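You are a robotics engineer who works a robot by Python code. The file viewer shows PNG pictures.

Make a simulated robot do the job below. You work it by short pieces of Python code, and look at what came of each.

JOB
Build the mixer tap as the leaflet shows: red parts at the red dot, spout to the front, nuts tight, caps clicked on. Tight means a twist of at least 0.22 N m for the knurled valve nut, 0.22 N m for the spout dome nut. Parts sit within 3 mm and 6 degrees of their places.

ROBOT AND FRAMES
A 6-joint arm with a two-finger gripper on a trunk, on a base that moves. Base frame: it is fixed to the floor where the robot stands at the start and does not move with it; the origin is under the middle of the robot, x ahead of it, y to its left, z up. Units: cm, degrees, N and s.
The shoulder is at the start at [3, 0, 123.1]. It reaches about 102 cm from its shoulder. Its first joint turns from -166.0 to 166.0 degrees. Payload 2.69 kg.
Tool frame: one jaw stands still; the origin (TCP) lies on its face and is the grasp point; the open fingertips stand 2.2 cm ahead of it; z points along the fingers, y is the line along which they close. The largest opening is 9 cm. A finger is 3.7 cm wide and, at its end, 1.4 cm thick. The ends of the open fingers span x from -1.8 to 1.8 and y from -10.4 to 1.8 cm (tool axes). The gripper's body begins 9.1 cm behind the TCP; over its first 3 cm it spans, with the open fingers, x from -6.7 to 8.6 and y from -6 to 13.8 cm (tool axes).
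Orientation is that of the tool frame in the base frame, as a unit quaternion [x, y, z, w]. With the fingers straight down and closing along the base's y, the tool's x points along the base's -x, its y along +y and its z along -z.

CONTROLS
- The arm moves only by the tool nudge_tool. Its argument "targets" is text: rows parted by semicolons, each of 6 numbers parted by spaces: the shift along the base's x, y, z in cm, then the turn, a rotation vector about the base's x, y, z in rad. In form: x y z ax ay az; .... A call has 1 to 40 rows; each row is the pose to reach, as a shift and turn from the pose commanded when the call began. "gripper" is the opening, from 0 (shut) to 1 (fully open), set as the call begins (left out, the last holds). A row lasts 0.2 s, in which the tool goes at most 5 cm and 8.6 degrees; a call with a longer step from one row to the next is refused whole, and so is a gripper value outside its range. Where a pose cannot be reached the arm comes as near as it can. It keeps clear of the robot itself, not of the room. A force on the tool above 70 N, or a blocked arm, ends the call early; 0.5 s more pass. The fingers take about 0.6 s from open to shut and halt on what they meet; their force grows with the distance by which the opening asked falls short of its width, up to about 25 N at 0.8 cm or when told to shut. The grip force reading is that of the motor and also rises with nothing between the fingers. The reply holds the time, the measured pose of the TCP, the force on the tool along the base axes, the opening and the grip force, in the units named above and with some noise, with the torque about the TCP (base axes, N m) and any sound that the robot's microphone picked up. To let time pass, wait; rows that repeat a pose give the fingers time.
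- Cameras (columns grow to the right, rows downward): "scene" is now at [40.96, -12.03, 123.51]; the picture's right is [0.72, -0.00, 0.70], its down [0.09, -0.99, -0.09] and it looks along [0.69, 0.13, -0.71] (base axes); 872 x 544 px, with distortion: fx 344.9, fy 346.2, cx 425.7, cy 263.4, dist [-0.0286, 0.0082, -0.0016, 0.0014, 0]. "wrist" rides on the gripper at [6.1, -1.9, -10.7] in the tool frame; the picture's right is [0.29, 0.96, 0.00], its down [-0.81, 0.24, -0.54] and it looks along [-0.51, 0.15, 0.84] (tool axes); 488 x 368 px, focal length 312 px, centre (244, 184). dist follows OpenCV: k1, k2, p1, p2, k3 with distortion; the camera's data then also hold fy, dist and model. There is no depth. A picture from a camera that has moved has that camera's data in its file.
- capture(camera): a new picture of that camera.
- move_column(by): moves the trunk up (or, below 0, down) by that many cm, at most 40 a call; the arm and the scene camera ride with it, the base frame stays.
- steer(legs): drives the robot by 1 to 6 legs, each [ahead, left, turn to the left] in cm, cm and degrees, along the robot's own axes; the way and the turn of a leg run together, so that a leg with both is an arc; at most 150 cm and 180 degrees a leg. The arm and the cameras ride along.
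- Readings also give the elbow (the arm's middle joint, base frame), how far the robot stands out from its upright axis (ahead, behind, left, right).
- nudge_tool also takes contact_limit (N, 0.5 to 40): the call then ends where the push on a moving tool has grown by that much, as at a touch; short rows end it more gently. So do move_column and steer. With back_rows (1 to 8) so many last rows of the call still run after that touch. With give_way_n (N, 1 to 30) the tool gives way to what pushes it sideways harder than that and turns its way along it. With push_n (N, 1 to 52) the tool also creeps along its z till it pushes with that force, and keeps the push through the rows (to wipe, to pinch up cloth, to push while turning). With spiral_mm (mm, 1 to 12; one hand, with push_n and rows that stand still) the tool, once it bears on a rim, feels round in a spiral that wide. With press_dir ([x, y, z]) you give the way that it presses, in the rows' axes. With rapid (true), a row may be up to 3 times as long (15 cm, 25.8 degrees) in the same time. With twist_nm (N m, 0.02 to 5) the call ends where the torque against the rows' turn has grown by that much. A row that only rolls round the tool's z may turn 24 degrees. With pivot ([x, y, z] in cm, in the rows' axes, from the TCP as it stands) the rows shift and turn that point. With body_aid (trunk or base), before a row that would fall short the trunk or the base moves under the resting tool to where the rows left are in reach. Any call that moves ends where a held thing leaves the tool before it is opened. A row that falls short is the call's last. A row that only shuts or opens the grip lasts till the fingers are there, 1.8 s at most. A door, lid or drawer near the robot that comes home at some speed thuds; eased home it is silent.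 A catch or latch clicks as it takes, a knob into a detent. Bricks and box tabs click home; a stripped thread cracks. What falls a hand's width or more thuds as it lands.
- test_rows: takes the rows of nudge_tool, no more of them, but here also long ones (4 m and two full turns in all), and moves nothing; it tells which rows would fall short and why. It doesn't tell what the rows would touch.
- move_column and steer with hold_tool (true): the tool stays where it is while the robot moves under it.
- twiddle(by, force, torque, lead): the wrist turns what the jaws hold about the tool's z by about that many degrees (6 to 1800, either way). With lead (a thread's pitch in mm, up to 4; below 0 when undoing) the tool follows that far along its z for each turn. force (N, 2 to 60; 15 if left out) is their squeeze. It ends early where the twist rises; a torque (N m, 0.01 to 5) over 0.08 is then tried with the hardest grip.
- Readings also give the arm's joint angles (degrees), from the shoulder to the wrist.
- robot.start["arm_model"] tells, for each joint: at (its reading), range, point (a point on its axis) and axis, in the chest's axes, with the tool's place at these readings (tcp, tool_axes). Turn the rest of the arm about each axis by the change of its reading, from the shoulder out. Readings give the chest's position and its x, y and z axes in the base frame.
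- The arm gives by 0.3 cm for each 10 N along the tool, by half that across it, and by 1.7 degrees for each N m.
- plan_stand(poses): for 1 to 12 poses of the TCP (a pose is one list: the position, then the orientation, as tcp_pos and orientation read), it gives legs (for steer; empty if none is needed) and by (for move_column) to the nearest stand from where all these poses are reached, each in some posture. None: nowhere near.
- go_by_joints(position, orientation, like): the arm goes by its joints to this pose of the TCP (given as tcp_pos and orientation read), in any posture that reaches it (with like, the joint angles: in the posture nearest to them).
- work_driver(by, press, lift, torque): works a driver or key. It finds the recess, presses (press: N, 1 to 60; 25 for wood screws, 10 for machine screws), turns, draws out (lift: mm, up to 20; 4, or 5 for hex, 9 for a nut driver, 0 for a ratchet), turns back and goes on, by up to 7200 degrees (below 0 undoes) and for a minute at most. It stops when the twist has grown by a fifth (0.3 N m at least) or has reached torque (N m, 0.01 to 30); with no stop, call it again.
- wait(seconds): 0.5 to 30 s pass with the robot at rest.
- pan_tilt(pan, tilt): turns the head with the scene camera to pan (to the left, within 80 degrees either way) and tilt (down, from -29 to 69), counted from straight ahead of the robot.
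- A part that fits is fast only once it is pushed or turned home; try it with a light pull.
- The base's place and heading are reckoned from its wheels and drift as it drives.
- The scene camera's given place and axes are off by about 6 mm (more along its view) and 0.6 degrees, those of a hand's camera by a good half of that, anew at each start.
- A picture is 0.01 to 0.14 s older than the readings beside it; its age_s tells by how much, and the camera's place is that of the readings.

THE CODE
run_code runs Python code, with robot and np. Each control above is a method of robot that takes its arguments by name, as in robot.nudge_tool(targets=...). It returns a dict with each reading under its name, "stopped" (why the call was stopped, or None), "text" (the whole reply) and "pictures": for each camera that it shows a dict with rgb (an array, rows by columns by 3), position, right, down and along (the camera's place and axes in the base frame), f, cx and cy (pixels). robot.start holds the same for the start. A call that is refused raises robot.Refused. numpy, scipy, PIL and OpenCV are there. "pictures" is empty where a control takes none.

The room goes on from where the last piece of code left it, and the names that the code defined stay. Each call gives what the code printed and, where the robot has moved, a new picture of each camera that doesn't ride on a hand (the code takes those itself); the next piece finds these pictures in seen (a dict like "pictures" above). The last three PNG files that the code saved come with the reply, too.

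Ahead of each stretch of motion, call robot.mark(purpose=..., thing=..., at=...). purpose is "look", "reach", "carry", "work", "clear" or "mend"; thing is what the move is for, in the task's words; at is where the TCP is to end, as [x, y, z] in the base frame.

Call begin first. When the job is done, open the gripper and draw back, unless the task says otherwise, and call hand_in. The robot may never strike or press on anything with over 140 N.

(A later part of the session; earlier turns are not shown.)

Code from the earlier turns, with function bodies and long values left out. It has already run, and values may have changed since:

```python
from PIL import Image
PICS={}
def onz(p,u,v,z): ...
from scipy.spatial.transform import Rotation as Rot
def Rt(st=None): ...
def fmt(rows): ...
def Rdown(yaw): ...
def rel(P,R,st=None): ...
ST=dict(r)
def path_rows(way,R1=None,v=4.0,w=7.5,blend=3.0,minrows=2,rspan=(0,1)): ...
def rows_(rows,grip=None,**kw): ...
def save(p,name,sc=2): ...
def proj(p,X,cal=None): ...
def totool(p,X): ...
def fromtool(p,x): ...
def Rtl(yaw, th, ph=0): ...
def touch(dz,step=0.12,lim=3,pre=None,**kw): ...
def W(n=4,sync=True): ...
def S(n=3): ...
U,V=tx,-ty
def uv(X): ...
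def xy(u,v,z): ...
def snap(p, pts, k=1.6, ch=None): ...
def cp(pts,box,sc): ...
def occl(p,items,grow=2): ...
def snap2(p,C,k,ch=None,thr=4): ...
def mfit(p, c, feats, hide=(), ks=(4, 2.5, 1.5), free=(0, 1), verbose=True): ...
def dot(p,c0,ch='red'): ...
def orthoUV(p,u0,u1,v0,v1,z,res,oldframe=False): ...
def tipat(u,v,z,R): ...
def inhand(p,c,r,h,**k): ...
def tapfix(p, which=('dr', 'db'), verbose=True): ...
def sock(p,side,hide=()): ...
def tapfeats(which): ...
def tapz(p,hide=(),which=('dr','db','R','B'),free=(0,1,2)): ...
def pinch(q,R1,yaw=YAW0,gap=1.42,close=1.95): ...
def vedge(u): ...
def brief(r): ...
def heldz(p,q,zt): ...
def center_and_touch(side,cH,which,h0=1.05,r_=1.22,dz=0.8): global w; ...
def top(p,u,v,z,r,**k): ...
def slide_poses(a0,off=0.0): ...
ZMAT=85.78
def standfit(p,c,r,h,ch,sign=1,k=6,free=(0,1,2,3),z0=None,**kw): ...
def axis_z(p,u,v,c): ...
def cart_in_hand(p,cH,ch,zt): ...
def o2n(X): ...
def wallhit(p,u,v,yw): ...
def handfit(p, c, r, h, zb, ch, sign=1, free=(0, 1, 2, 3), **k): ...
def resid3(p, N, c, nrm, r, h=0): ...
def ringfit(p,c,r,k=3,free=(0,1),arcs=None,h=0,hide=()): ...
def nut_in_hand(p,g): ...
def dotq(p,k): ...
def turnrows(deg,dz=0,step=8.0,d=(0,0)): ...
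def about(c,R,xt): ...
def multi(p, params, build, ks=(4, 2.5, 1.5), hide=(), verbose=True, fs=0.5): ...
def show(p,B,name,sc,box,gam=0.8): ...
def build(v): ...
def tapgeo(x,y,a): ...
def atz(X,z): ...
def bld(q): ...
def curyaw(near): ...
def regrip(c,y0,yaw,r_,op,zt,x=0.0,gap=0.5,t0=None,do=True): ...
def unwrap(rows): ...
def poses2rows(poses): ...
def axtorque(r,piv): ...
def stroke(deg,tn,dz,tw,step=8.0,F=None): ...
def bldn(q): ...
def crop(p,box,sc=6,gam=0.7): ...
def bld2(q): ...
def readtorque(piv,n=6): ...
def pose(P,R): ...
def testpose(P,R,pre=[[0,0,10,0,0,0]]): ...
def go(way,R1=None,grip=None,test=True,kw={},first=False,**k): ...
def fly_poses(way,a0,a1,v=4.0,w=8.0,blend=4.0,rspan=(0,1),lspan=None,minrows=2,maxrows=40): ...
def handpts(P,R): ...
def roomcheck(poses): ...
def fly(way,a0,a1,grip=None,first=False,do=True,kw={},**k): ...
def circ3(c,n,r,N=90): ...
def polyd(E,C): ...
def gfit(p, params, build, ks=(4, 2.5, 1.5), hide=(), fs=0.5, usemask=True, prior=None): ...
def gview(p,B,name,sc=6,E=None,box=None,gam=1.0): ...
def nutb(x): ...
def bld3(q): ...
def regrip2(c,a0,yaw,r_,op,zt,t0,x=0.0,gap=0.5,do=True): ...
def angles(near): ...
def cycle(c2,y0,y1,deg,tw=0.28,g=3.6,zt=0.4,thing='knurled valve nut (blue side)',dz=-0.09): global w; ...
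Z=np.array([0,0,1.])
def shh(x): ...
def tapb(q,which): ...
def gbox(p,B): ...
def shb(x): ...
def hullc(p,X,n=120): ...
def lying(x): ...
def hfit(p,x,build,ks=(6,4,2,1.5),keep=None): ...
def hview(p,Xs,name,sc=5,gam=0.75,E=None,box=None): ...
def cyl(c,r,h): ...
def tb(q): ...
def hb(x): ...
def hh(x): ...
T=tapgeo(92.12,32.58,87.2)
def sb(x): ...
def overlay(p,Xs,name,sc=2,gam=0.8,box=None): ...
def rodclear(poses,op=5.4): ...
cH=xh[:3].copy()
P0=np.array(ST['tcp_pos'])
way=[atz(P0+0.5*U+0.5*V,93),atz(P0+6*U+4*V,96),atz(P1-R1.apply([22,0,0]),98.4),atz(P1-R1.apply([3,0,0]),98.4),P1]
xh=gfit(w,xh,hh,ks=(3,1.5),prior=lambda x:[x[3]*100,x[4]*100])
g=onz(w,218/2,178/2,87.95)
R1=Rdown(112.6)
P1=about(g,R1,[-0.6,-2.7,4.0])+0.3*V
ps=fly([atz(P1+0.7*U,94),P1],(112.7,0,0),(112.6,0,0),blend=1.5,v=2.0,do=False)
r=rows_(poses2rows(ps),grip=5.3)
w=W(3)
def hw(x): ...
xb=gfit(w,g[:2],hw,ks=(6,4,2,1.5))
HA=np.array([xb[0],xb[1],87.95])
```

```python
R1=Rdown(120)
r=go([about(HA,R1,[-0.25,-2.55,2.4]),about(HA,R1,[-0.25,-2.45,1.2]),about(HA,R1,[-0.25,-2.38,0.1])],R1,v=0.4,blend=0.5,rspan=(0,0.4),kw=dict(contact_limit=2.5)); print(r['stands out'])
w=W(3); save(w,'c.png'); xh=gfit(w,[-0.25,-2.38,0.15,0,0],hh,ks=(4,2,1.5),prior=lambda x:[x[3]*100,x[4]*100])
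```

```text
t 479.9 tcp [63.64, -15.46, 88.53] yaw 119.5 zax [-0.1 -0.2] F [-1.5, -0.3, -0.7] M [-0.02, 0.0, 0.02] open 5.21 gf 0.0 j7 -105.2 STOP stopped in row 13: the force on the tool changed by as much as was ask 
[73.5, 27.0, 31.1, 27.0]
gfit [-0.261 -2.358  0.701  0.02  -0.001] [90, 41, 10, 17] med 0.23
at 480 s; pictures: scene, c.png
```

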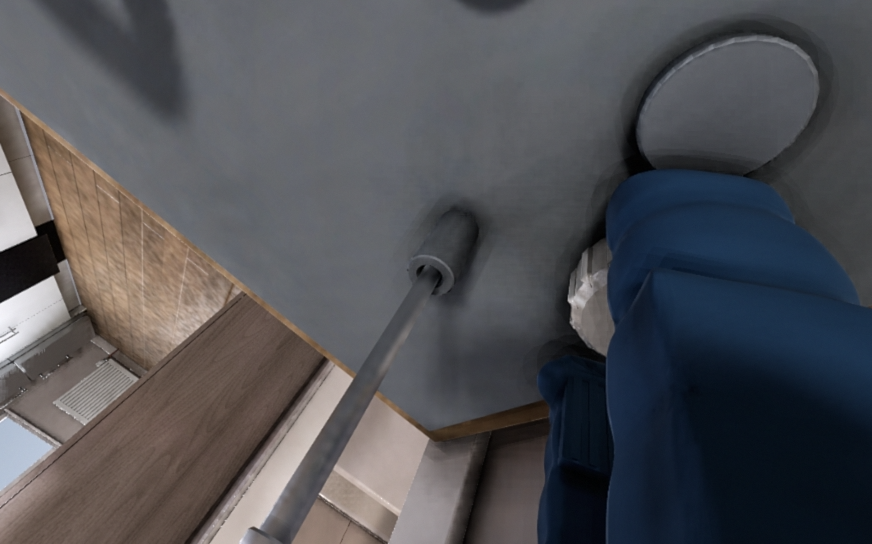

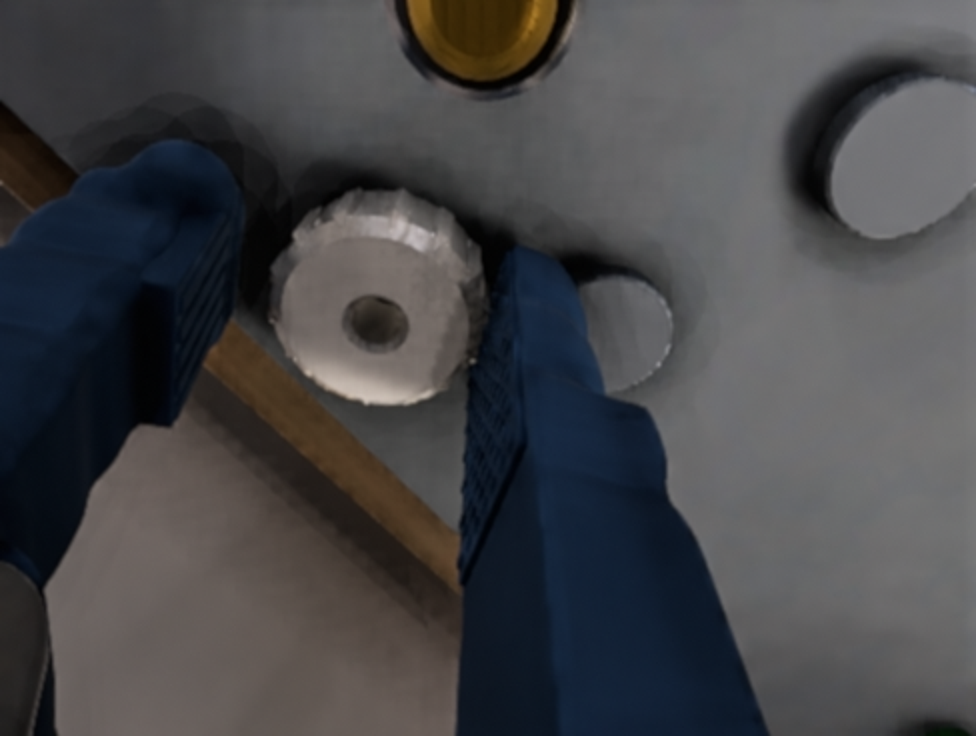

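```python
sh=Rt().apply([0,-0.55,0]); sh[2]=0
rows=[list(sh*0.4+[0,0,0.05]),list(sh*0.8+[0,0,0.05]),list(sh)]+[list(sh+[0,0,-z]) for z in (0.12,0.24,0.36,0.48,0.56)]
r=rows_(rows,contact_limit=3); print(r['stands out'])
w=W(3); save(w,'c.png'); xh=gfit(w,[-0.25,-2.25,0.15,0,0],hh,ks=(4,2,1.5),prior=lambda x:[x[3]*100,x[4]*100])
```

```text
t 481.8 tcp [63.12, -15.75, 87.93] yaw 119.5 zax [-0.1 -0.2] F [-0.5, 0.4, 1.2] M [0.01, 0.0, -0.01] open 5.21 gf 0.1 j7 -105.1  
[74.0, 27.0, 31.4, 27.0]
gfit [-0.346 -2.349  0.113 -0.002 -0.002] [88, 44, 27, 14] med 0.13
at 482 s; pictures: scene, c.png
```

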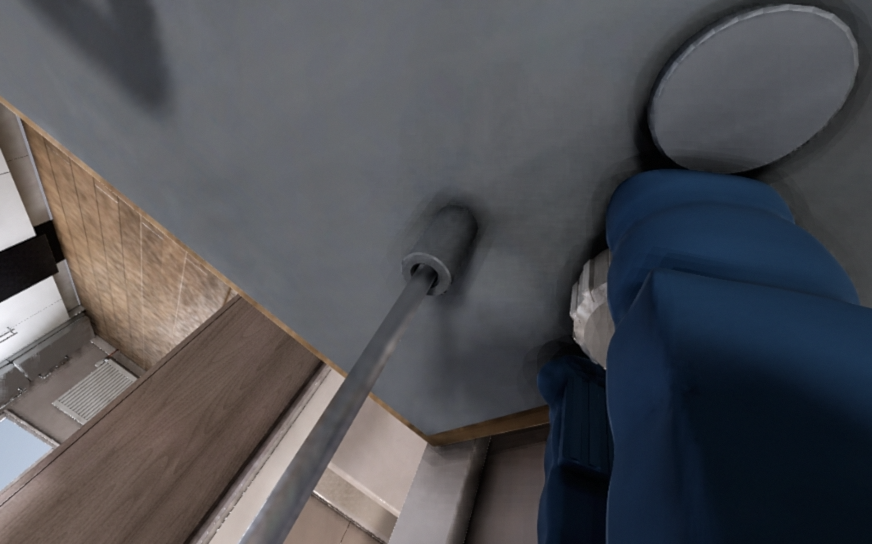

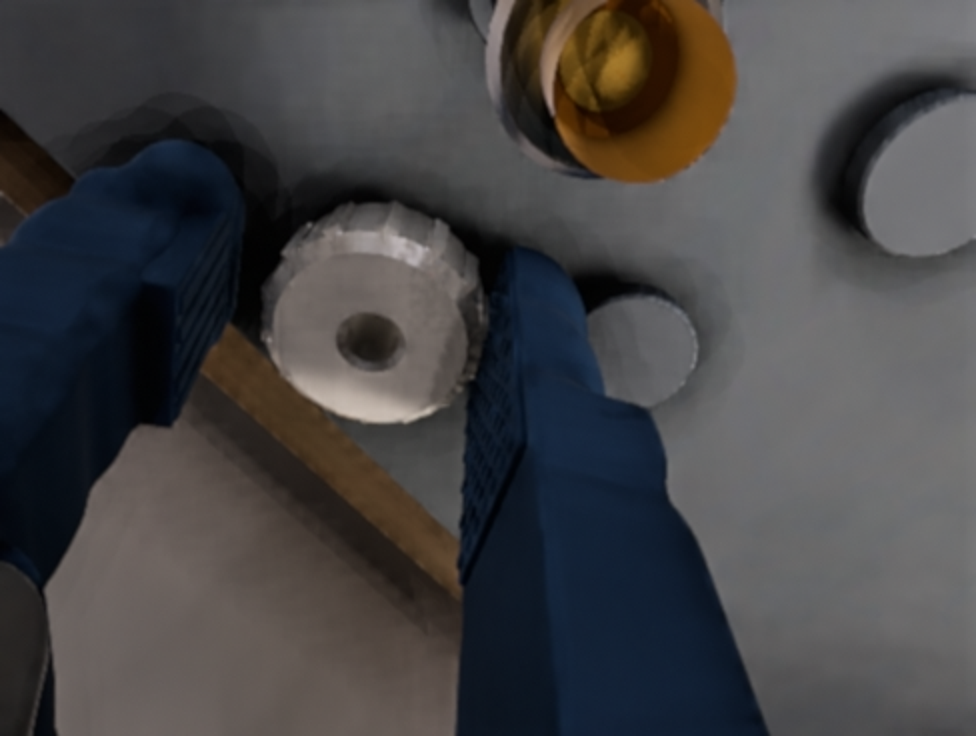

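```python
r=rows_([list(Rt().apply([0,-0.04,0]))]*4,grip=3.75)
w=W(3); xh=gfit(w,[-0.3,-2.27,0.12,0,0],hh,ks=(4,2,1.5),prior=lambda x:[x[3]*100,x[4]*100]); print('width',3.75+r['grasp_force']/31)
save(w,'c.png')
```

```text
t 483.2 tcp [63.08, -15.79, 87.93] yaw 119.7 zax [-0.1 -0.1] F [0.3, 0.4, 1.8] M [0.0, 0.01, 0.01] open 4.36 gf 15.3 j7 -105.2  {'mean force': [0.63, 0.9, 1.79]}
gfit [-0.315 -2.279  0.104  0.    -0.007] [90, 46, 27, 13] med 0.22
width 4.243548387096774
at 483 s; pictures: scene, c.png
```

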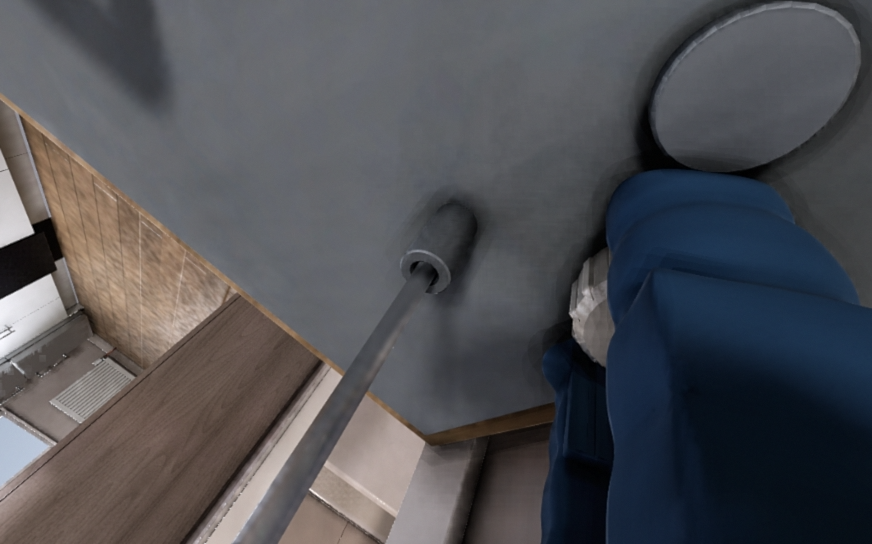

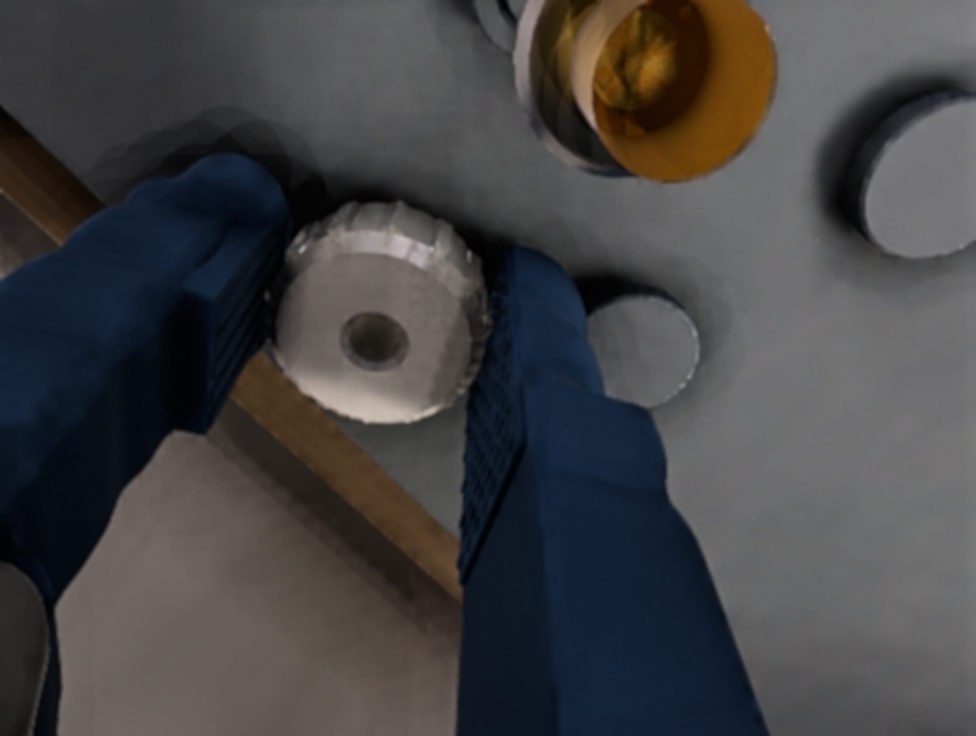

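```python
cH=xh[:3].copy(); R1=Rdown(85); P0=np.array(ST['tcp_pos'])
P1=about(atz(T['B'],97.3)-R1.apply([3.8,0,0]),R1,cH)
robot.mark(purpose='carry',thing='white handle (blue side)',at=[float(v) for v in about(atz(T['B'],93.2),R1,cH)])
way=[atz(P0+0.1*U,92.5),atz(P0+7*U+3.5*V,94.5),atz(P1-R1.apply([22,0,0]),98.0),atz(P1-R1.apply([3,0,0]),98.0),P1]
ps=fly(way,(119.6,0,0),(85,0,0),blend=2.2,rspan=(0.25,0.7),v=2.6,do=False); print(rodclear(ps[2:],4.3))
assert rodclear(ps[2:],4.3)>0.5
r=rows_(poses2rows(ps))
w=W(3); save(w,'c.png'); xh=gfit(w,xh,hh,ks=(3,1.5),prior=lambda x:[x[3]*100,x[4]*100])
```

```text
34 rows; wall, leaflet (np.float64(0.4), np.float64(12.1)) 
2.18
t 491.1 tcp [94.38, 36.61, 97.21] yaw 84.9 zax [0. 0.] F [0.1, -0.3, -0.5] M [0.0, 0.0, 0.0] open 4.36 gf 15.4 j7 -130.1  
gfit [-0.3   -2.278  0.075 -0.001 -0.002] [85, 46, 23, 12] med 0.16
at 491 s; pictures: scene, c.png
```

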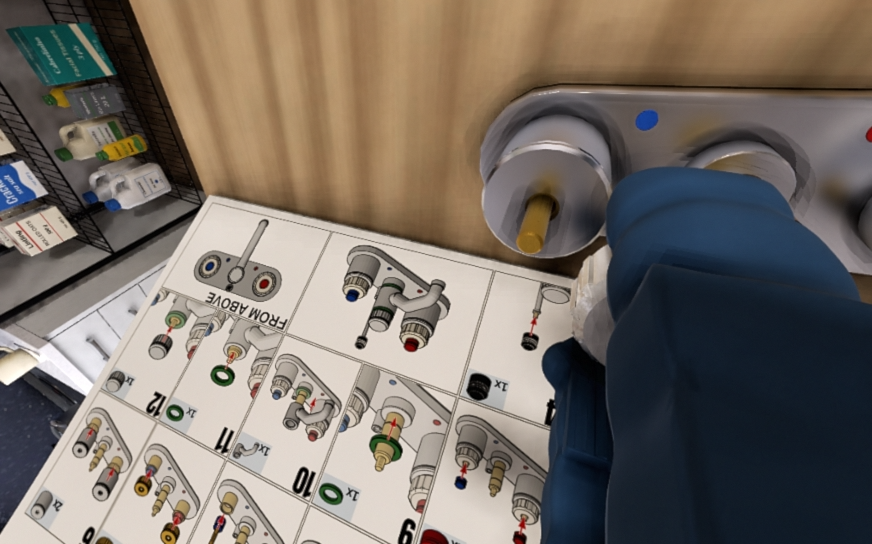

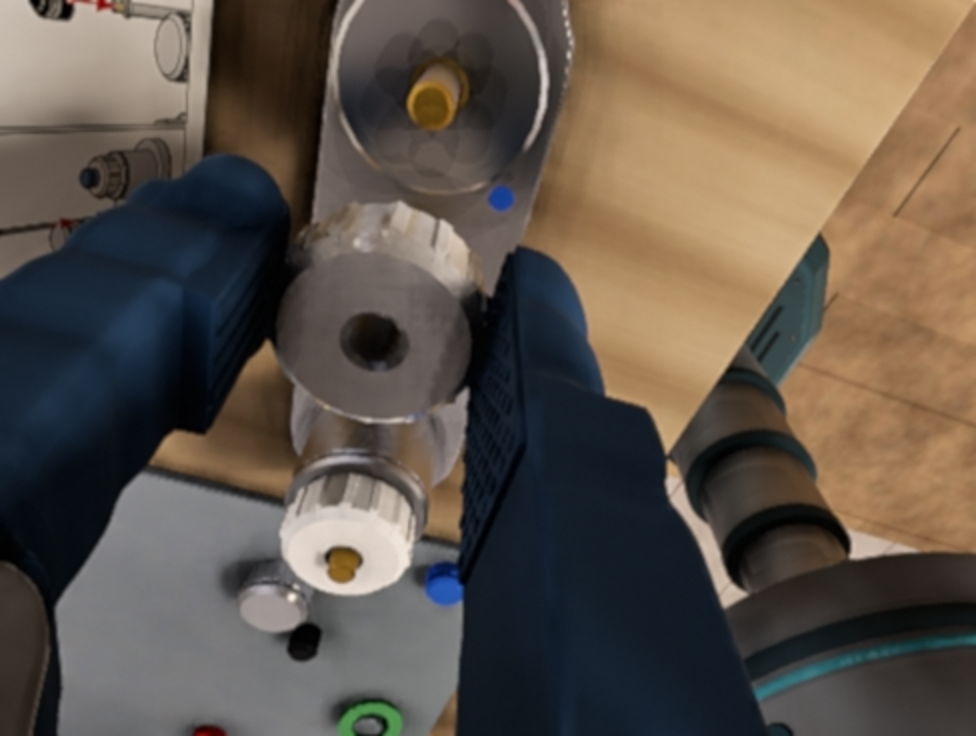

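```python
g=onz(w,431/2,106/2,93.85)
def sb(x): return [(np.array([x[0],x[1],93.85]),Z,0.48,(180,140)),(np.array([x[2],x[3],90.95]),Z,0.68,(0,100))]
xs=gfit(w,[g[0],g[1],g[0],g[1]],sb,ks=(3,2,1.5)); gview(w,sb(xs),'d.png',sc=8,E=gfit.E)
bot=fromtool(w,xh[:3]+[0,0,2.2]); st=0.7*xs[:2]+0.3*xs[2:]; d=np.r_[st-bot[:2],0]; print(bot,d); STB=st.copy()
assert abs(np.linalg.norm(d)-3.8)<0.5 and np.linalg.norm(xs[:2]-xs[2:])<0.2
h=bot[2]-90.92
rows=[list(d*f+[0,0,-z]) for f,z in ((0.12,0),(0.27,0),(0.42,0.05),(0.57,0.15),(0.72,0.3),(0.86,0.45),(0.96,0.6))]+[list(d+[0,0,-(h-z)]) for z in (3.4,3.25,3.1,2.98,2.86,2.72,2.5,2.2,1.8,1.4,1.0,0.7,0.45,0.28,0.15,0.03,-0.07,-0.17,-0.27,-0.37)]
r=rows_(rows,contact_limit=4)
w=W(3); save(w,'c.png'); xh=gfit(w,xh,hh,ks=(3,1.5),prior=lambda x:[x[3]*100,x[4]*100]); print(fromtool(w,xh[:3]))
```

```text
gfit [92.324 40.553 92.378 40.52 ] [62, 42] med 0.27
[92.084 36.591 95.019] [0.256 3.952 0.   ]
t 497.2 tcp [94.63, 40.45, 93.21] yaw 84.9 zax [-0.2  0. ] F [0.0, -0.1, -0.3] M [0.01, 0.02, 0.02] open 4.36 gf 14.7 j7 -133.5 STOP stopped in row 27: the force on the tool changed by as much as was ask 
gfit [-0.318 -2.278  0.12   0.012 -0.   ] [69, 46, 20, 19] med 0.33
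[92.314 40.591 93.096]
at 497 s; pictures: scene, d.png, c.png
```

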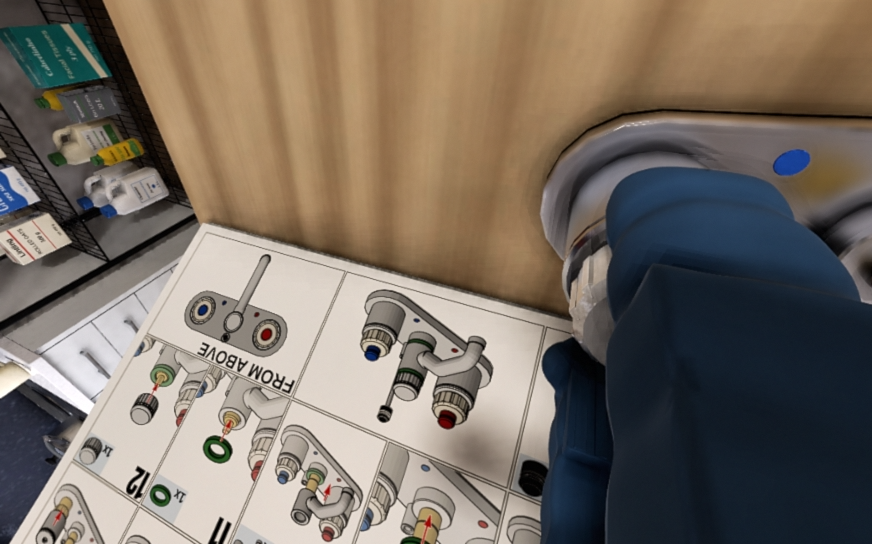

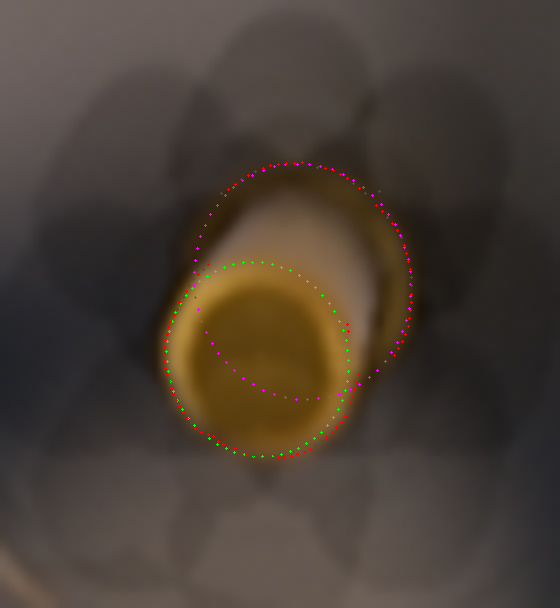

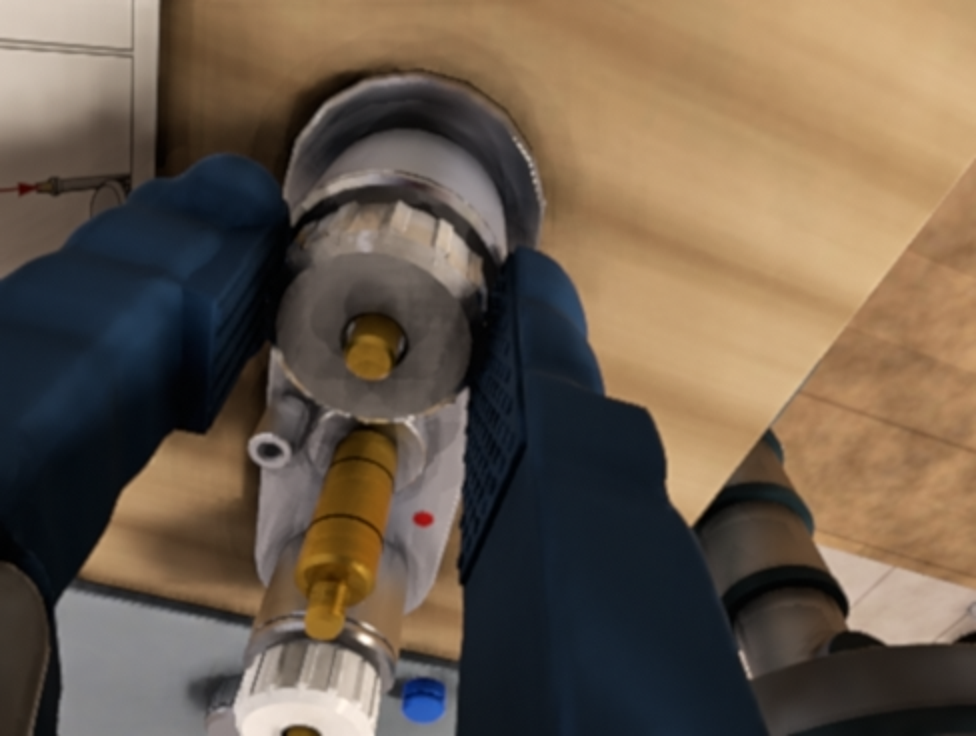

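```python
ims=[]
for k in ('w140','w141','hB','w130','w131','w132'):
    p=PICS[k]; c=xy(83.5,7.5,ZMAT+0.6) if k in('w140','w141','hB') else xy(93.6,28.3,ZMAT+0.6)
    px=proj(p,c[None])[0]; print(k,px)
    ims.append(crop(p,(int(px[0]-40),int(px[1]-40),int(px[0]+40),int(px[1]+40)),5,0.7))
Image.fromarray(np.concatenate([np.concatenate(ims[:3],1),np.concatenate(ims[3:],1)],0)).save('c.png')
p=PICS['s78']; Image.fromarray(crop(p,(280,0,380,60),8,0.7)).save('d.png')
```

```text
w140 [286.72   21.785]
w141 [303.353  43.556]
hB [109.181 188.012]
w130 [ 83.964 370.141]
w131 [55.724 57.803]
w132 [17.82  78.794]
Traceback (most recent call last):
  File "code184", line 7, in <module>
    Image.fromarray(np.concatenate([np.concatenate(ims[:3],1),np.concatenate(ims[3:],1)],0)).save('c.png')
                                    ~~~~~~~~~~~~~~^^^^^^^^^^^
ValueError: all the input array dimensions except for the concatenation axis must match exactly, but along dimension 0, the array at index 0 has size 395 and the array at index 1 has size 400
at 497 s; pictures: none, as the robot has not moved
```

```python
ims=[]
for k in ('w140','w141','hB','w129','w131','w132'):
    p=PICS[k]; c=xy(83.5,7.5,ZMAT+0.6) if k in('w140','w141','hB') else xy(93.6,28.3,ZMAT+0.6)
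    px=proj(p,c[None])[0].round().astype(int)
    ims.append(crop(p,(px[0]-35,px[1]-35,px[0]+35,px[1]+35),6,0.7))
Image.fromarray(np.concatenate([np.concatenate(ims[:3],1),np.concatenate(ims[3:],1)],0)).save('c.png')
def capX(x): return np.concatenate([circ3([x[0],x[1],ZMAT],Z,x[2]),circ3([x[0],x[1],ZMAT+x[3]-0.12],Z,x[2]),circ3([x[0],x[1],ZMAT+x[3]],Z,x[2]-0.12)])
for k in ('w141','hB','w131'):
    c=xy(83.5,7.5,0) if k!='w131' else xy(93.6,28.3,0); p=PICS[k]
    q_=standfit(p,c,1.0,1.2,'red' if k!='w131' else 'blue',1); print(k,q_,uv(q_[:3]),standfit.rms)
```

```text
w141 [83.707 -3.519 86.794  1.079  1.014] [83.464  7.291 86.794] 0.11
hB [83.907 -3.277 86.832  1.056  1.052] [83.63   7.557 86.832] 0.13
w131 [96.352 15.808 86.93   1.061  1.15 ] [93.513 28.086 86.93 ] 0.3
at 497 s; pictures: c.png
```

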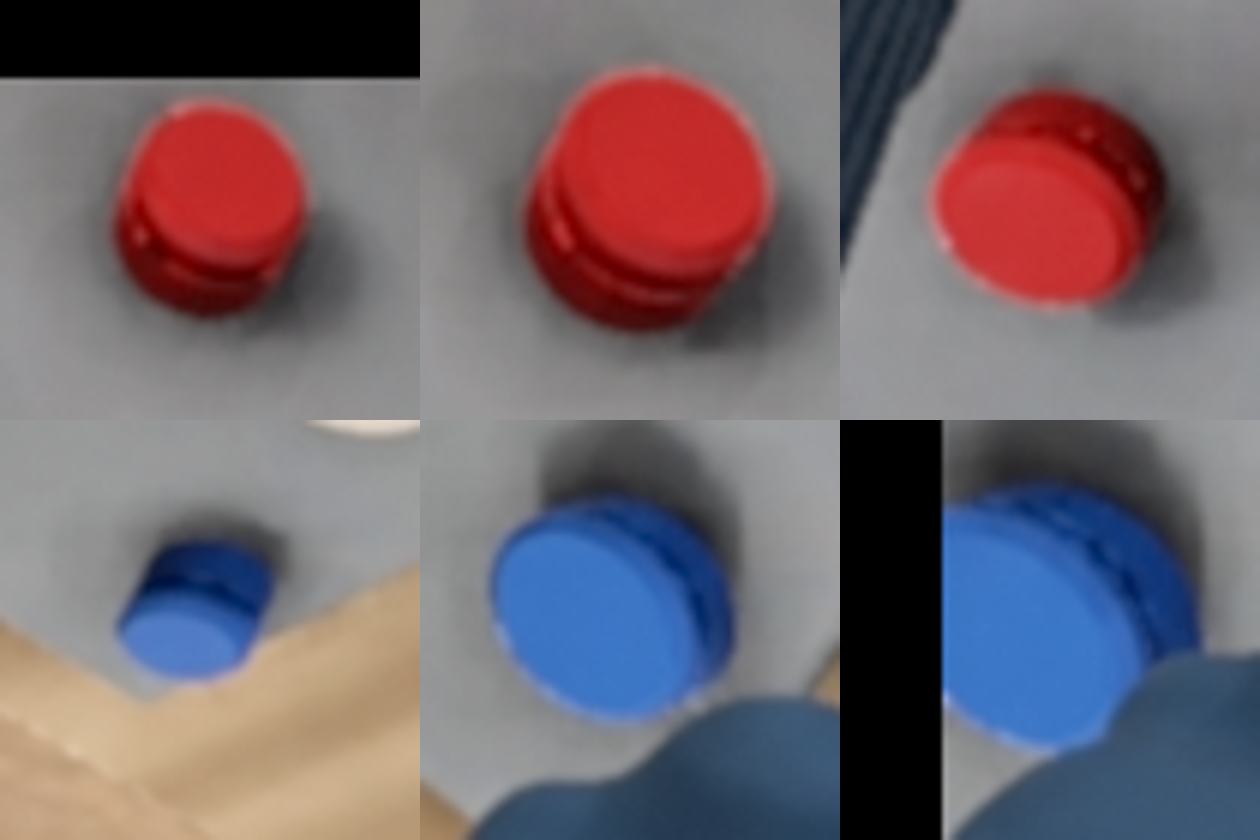

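```python
w=W(2); P0=np.array(ST['tcp_pos']); ya=Rt().apply([0,1,0]); CB=xy(93.5,28.1,ZMAT+1.2); R1=Rtl(85,9.5,0)
Pg=about(CB,R1,[0,-1.45,0.8]); P1=Pg+[0,0,3.0]
robot.mark(purpose='reach',thing='blue cap',at=[float(v) for v in Pg])
way=[P0+ya*0.3+[0,0,0.8],atz(P0+ya*0.3,97.8),atz(P1+4*V,97.8),P1]
ps=fly(way,(85,0,0),(85,9.5,0),blend=2.5,rspan=(0.2,0.9),do=False)
rows=[[0]*6]+poses2rows(ps)
print(robot.test_rows(targets=fmt(rows+[rel(Pg,R1)]))['text'])
r=rows_(rows,grip=5.0)
w=W(3); save(w,'c.png')
q_=standfit(w,CB,1.06,1.05,'blue',1,free=(0,1,2,3)); print(q_,standfit.rms)
```

```text
11 rows; wall, leaflet (np.float64(35.9), np.float64(10.4)) 
every row is in reach
t 500.3 tcp [97.64, 15.45, 91.11] yaw 85.1 zax [ 9.6 -1. ] F [-0.7, -0.6, 0.4] M [0.01, 0.01, -0.01] open 5.03 gf 0.0 j7 -97.9  
[96.521 15.816 86.568  1.12   0.788] 0.24
at 500 s; pictures: scene, c.png
```

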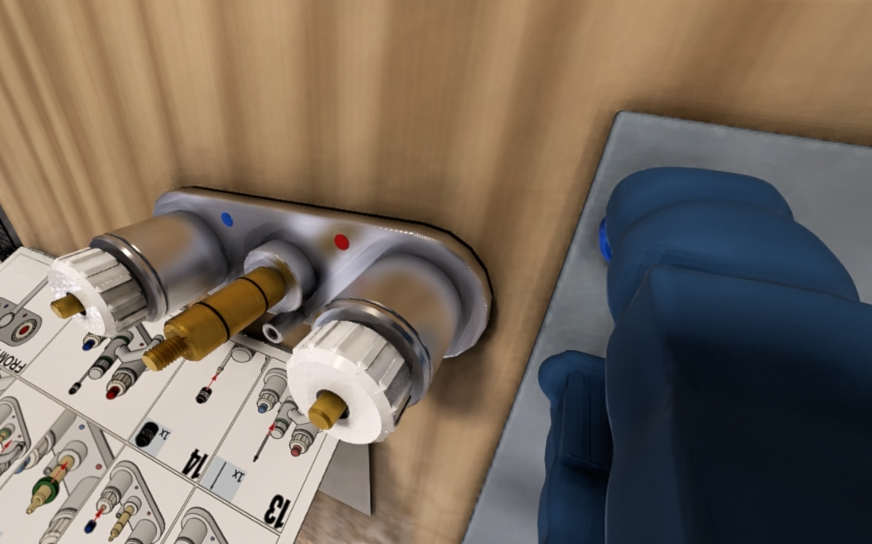

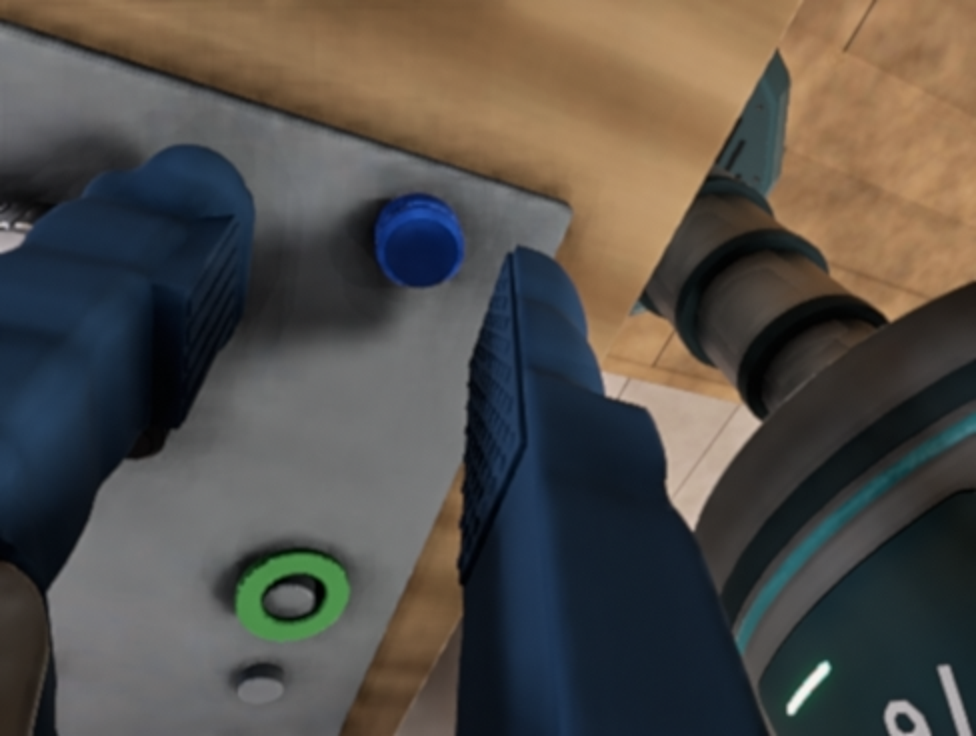

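```python
def capS(x,n=Z): 
    c=np.array([x[0],x[1],ZMAT]); return np.concatenate([circ3(c,n,1.06),circ3(c+1.05*Z,n,1.06),circ3(c+1.2*Z,n,0.91)])
xc=hfit(w,q_[:2],capS,ks=(4,2,1.5)); hview(w,[capS(xc)],'d.png',sc=8,E=hfit.E)
CB=np.array([xc[0],xc[1],ZMAT+1.2]); print(uv(CB),totool(w,CB))
pre=path_rows([about(CB,R1,[0,-1.4,2.3]),about(CB,R1,[0,-1.33,1.25])],R1,v=0.5,blend=0.4)
r=touch(0.8,0.09,2.0,pre=pre,grip=2.8)
w=W(3); save(w,'c.png'); xc=hfit(w,xc,capS,ks=(3,2,1.5)); CB=np.array([xc[0],xc[1],ZMAT+1.2]); print(totool(w,CB),w['tcp'][2]-ZMAT)
```

```text
hfit [96.475 15.924] 116 0.33
[93.621 28.217 86.98 ] [ 0.267 -1.827  3.836]
t 503.6 tcp [97.73, 15.75, 88.09] yaw 85.2 zax [ 9.3 -1. ] F [0.7, 0.1, 1.3] M [0.02, 0.0, 0.02] open 2.74 gf 0.1 j7 -96.2 STOP stopped in row 14: the force on the tool changed by as much as was ask 
hfit [96.596 15.788] 58 0.49
[-0.009 -1.324  0.88 ] 2.2813601294410546
at 504 s; pictures: scene, d.png, c.png
```

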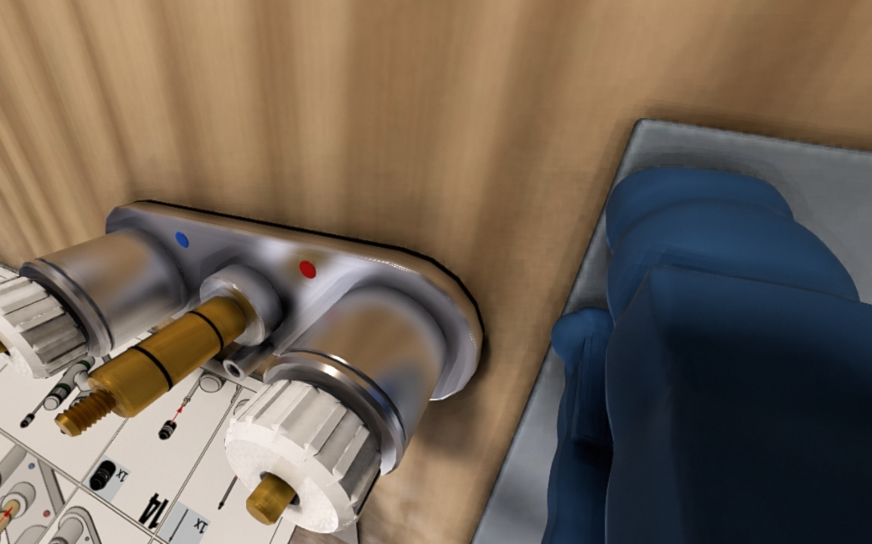

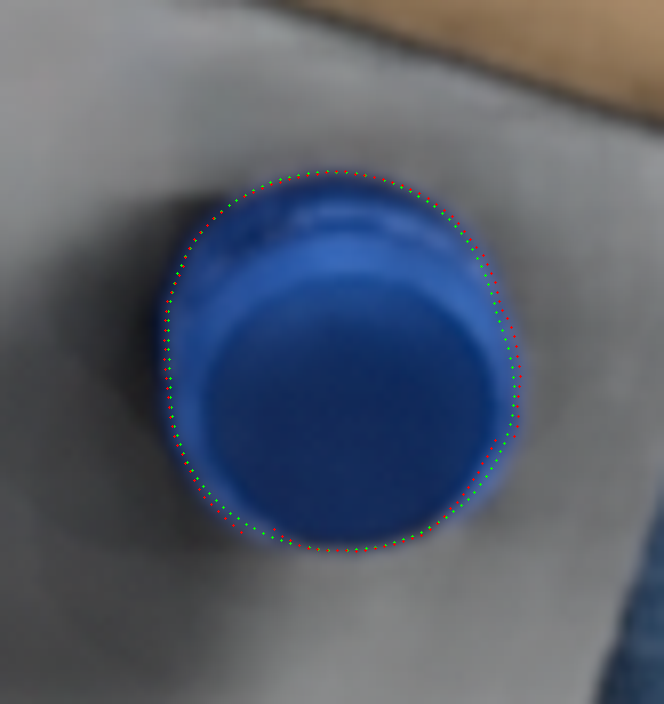

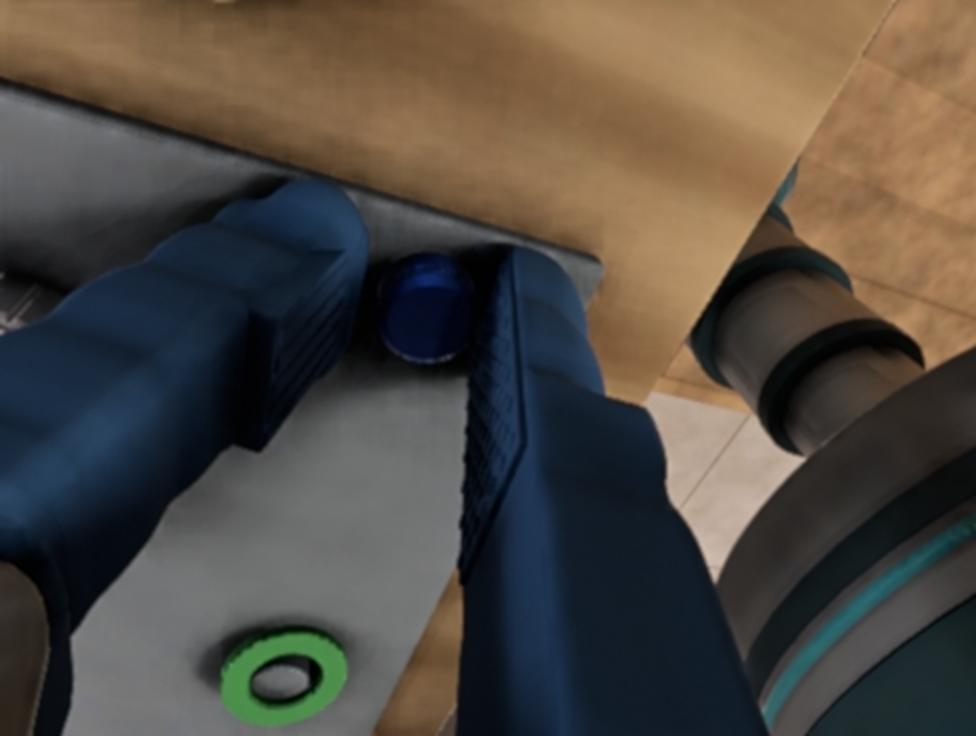

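```python
yh=Rt().apply([0,1,0]); yh[2]=0; yh/=np.linalg.norm(yh)
s_=-yh*0.16+[0,0,-0.03]
r=rows_([list(s_)]*4,grip=1.6)
w=W(4); save(w,'c.png'); print('width',1.6+r['grasp_force']/31)
def capH(x):
    Rm=Rot.from_quat(w['quat']); n=Rm.apply([x[3],x[4],-1]); n/=np.linalg.norm(n); c=fromtool(w,x[:3])
    return [(c,n,0.88,None),(c-0.2*n,n,1.08,None),(c-1.2*n,n,1.08,None)]
gview(w,capH([0,-1.12,0.88,0,0.167]),'d.png',sc=10,gam=0.5)
```

```text
t 504.5 tcp [97.59, 15.81, 87.83] yaw 84.8 zax [ 9.3 -0.7] F [0.8, -0.5, -0.7] M [0.05, 0.0, -0.07] open 2.01 gf 14.2 j7 -94.2  {'mean force': [0.23, 0.5, 0.23]}
width 2.0580645161290323
at 504 s; pictures: scene, c.png, d.png
```

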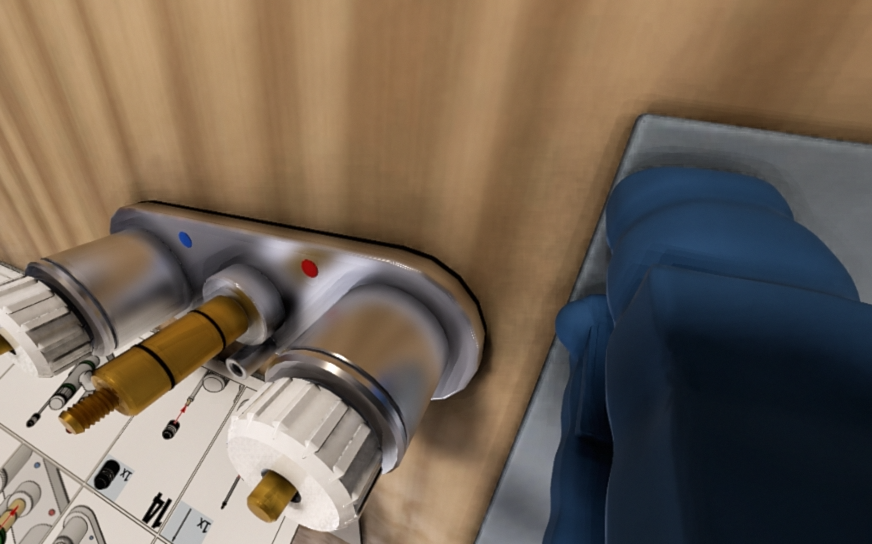

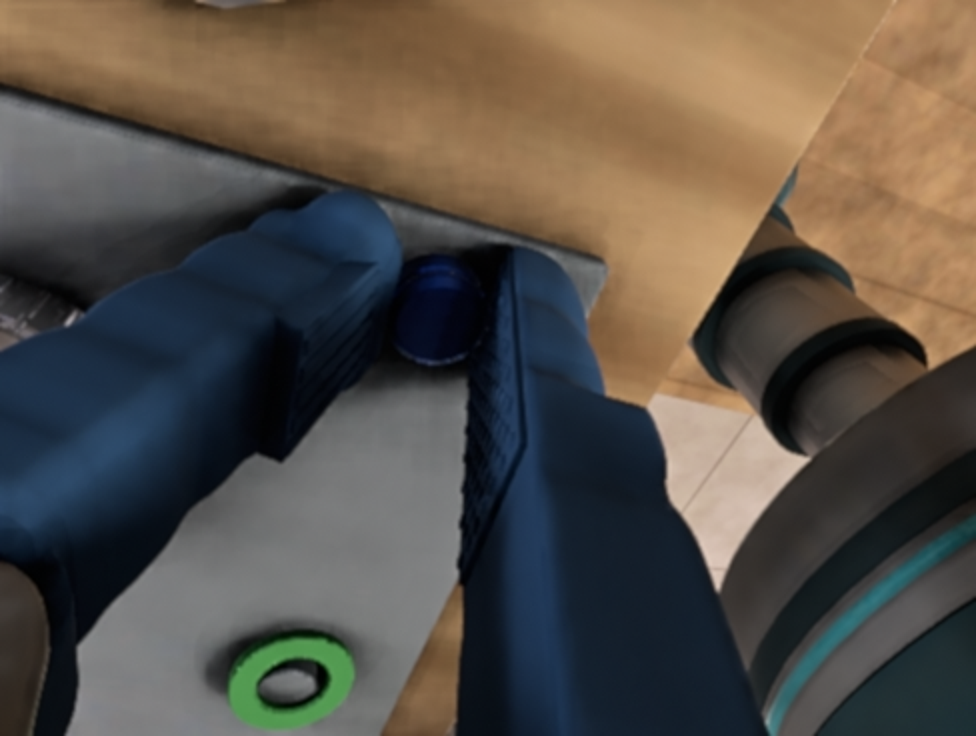

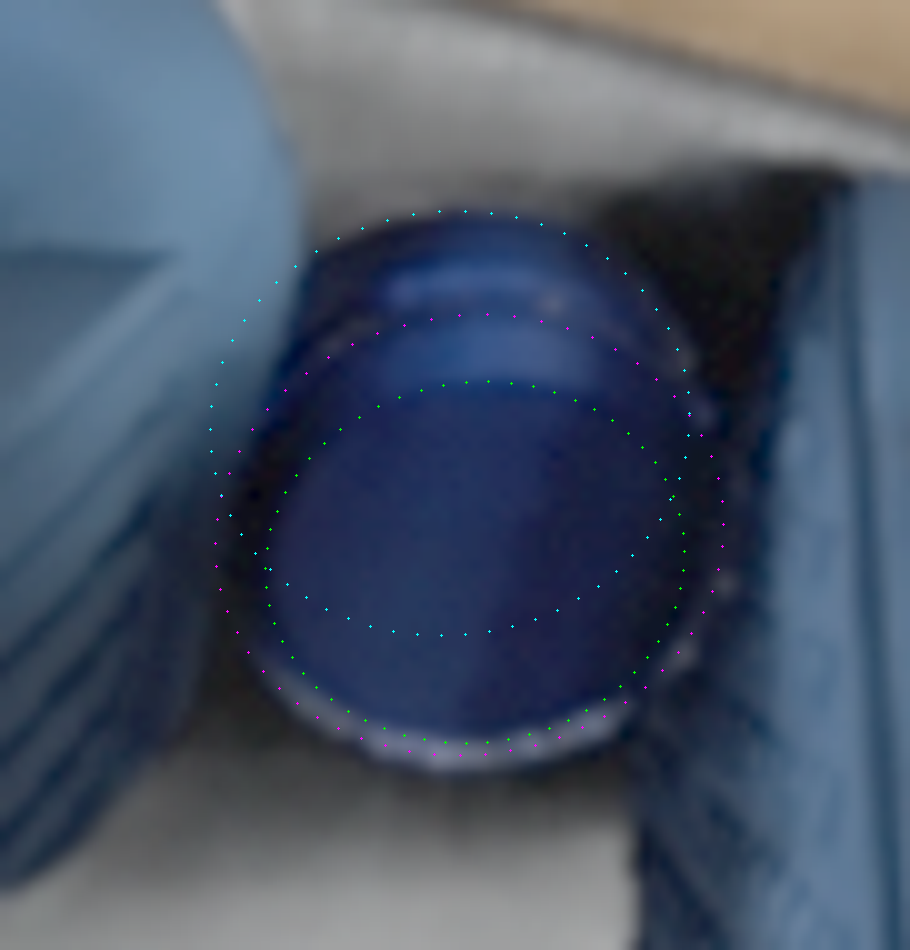

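```python
robot.mark(purpose='carry',thing='blue cap',at=[float(v) for v in about(np.r_[STB,94.3],R1,[0,-1.12,0.88])])
wa=w
r=rows_([[0,0,0.15],[0,0,0.45],[0,0,0.8],[0,0,1.0]])
w=W(4); print('width',1.6+r['grasp_force']/31)
box=(185,110,255,195)
Image.fromarray(np.concatenate([crop(p,box,8,0.5) for p in (wa,w)],1)).save('c.png')
def capF(x):
    B=capH(x); return [B[0][:3]+([(0,60),(180,50)],),B[1][:3]+((180,50),),B[2][:3]+((0,70),)]
xh=gfit(w,[0,-1.12,0.88,0,0.1],capF,ks=(2,1.5,1.5),usemask=False); gview(w,capH(xh),'d.png',sc=10,gam=0.5,E=gfit.E)
```

```text
t 505.5 tcp [97.63, 15.67, 89.09] yaw 84.8 zax [ 9.3 -0.7] F [0.0, 0.0, -0.5] M [0.01, -0.03, 0.0] open 2.01 gf 14.6 j7 -95.1  
width 2.070967741935484
gfit [ 0.01  -1.08   0.935 -0.016  0.164] [41, 25, 25] med 0.15
at 506 s; pictures: scene, c.png, d.png
```

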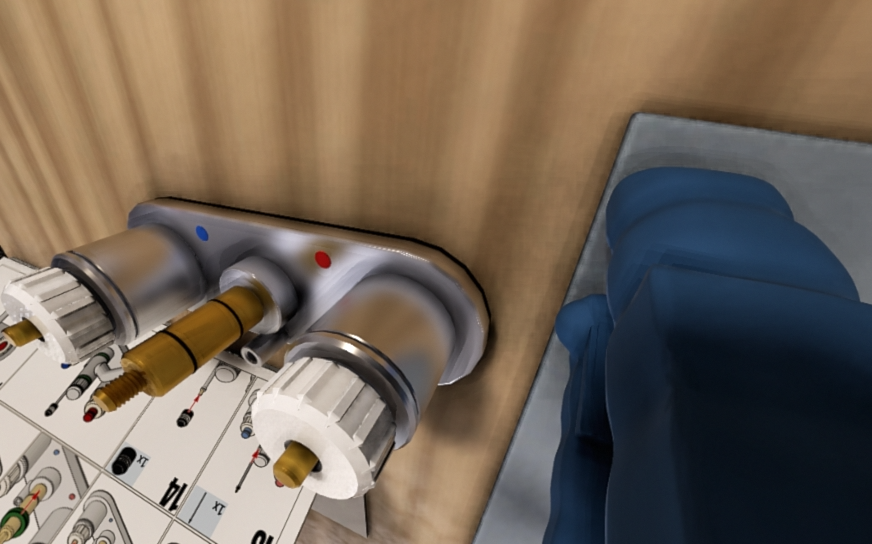

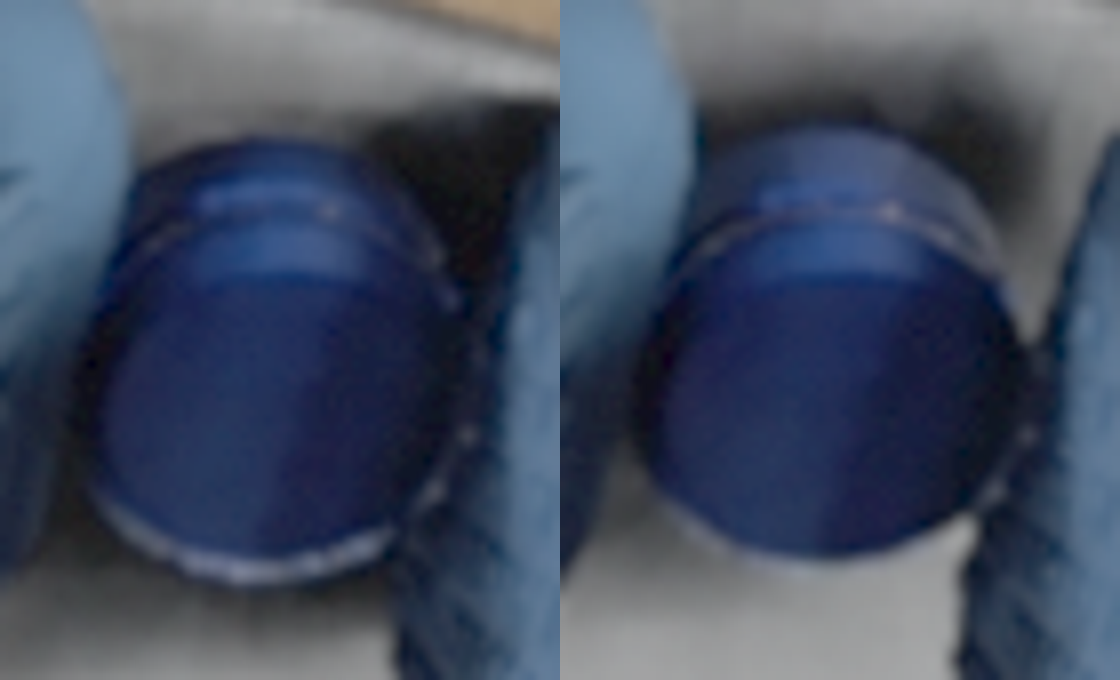

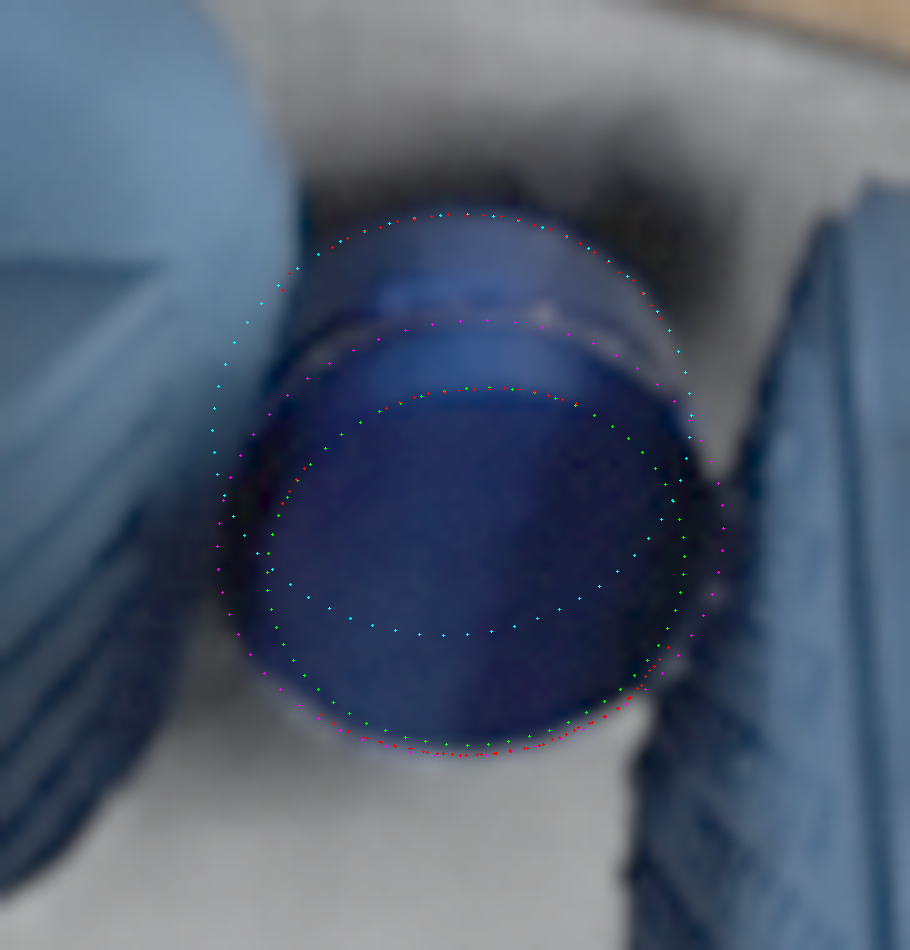

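```python
cC=xh[:3].copy(); P0=np.array(ST['tcp_pos']); ex=np.array([np.cos(np.radians(85)),np.sin(np.radians(85)),0])
P1=about(np.r_[STB,95.9]-2.5*ex,R1,cC)
way=[atz(P0-1.5*U,97.3),atz(P1-3*ex,97.4),P1]
r=fly(way,(85,9.5,0),(85,9.5,0),blend=3.5,v=1.8)
w=W(4); save(w,'c.png'); xh=gfit(w,xh,capF,ks=(2,1.5,1.5),usemask=False); gview(w,capH(xh),'d.png',sc=8,gam=0.5,E=gfit.E)
```

```text
21 rows; wall, leaflet (np.float64(35.9), np.float64(8.9)) 
t 510.0 tcp [93.09, 37.94, 96.95] yaw 85.3 zax [ 9.4 -1.1] F [0.0, 0.3, 0.3] M [0.0, -0.02, 0.0] open 2.01 gf 14.4 j7 -121.2  
gfit [ 0.059 -1.084  0.849  0.005  0.186] [39, 21, 27] med 0.41
at 510 s; pictures: scene, c.png, d.png
```

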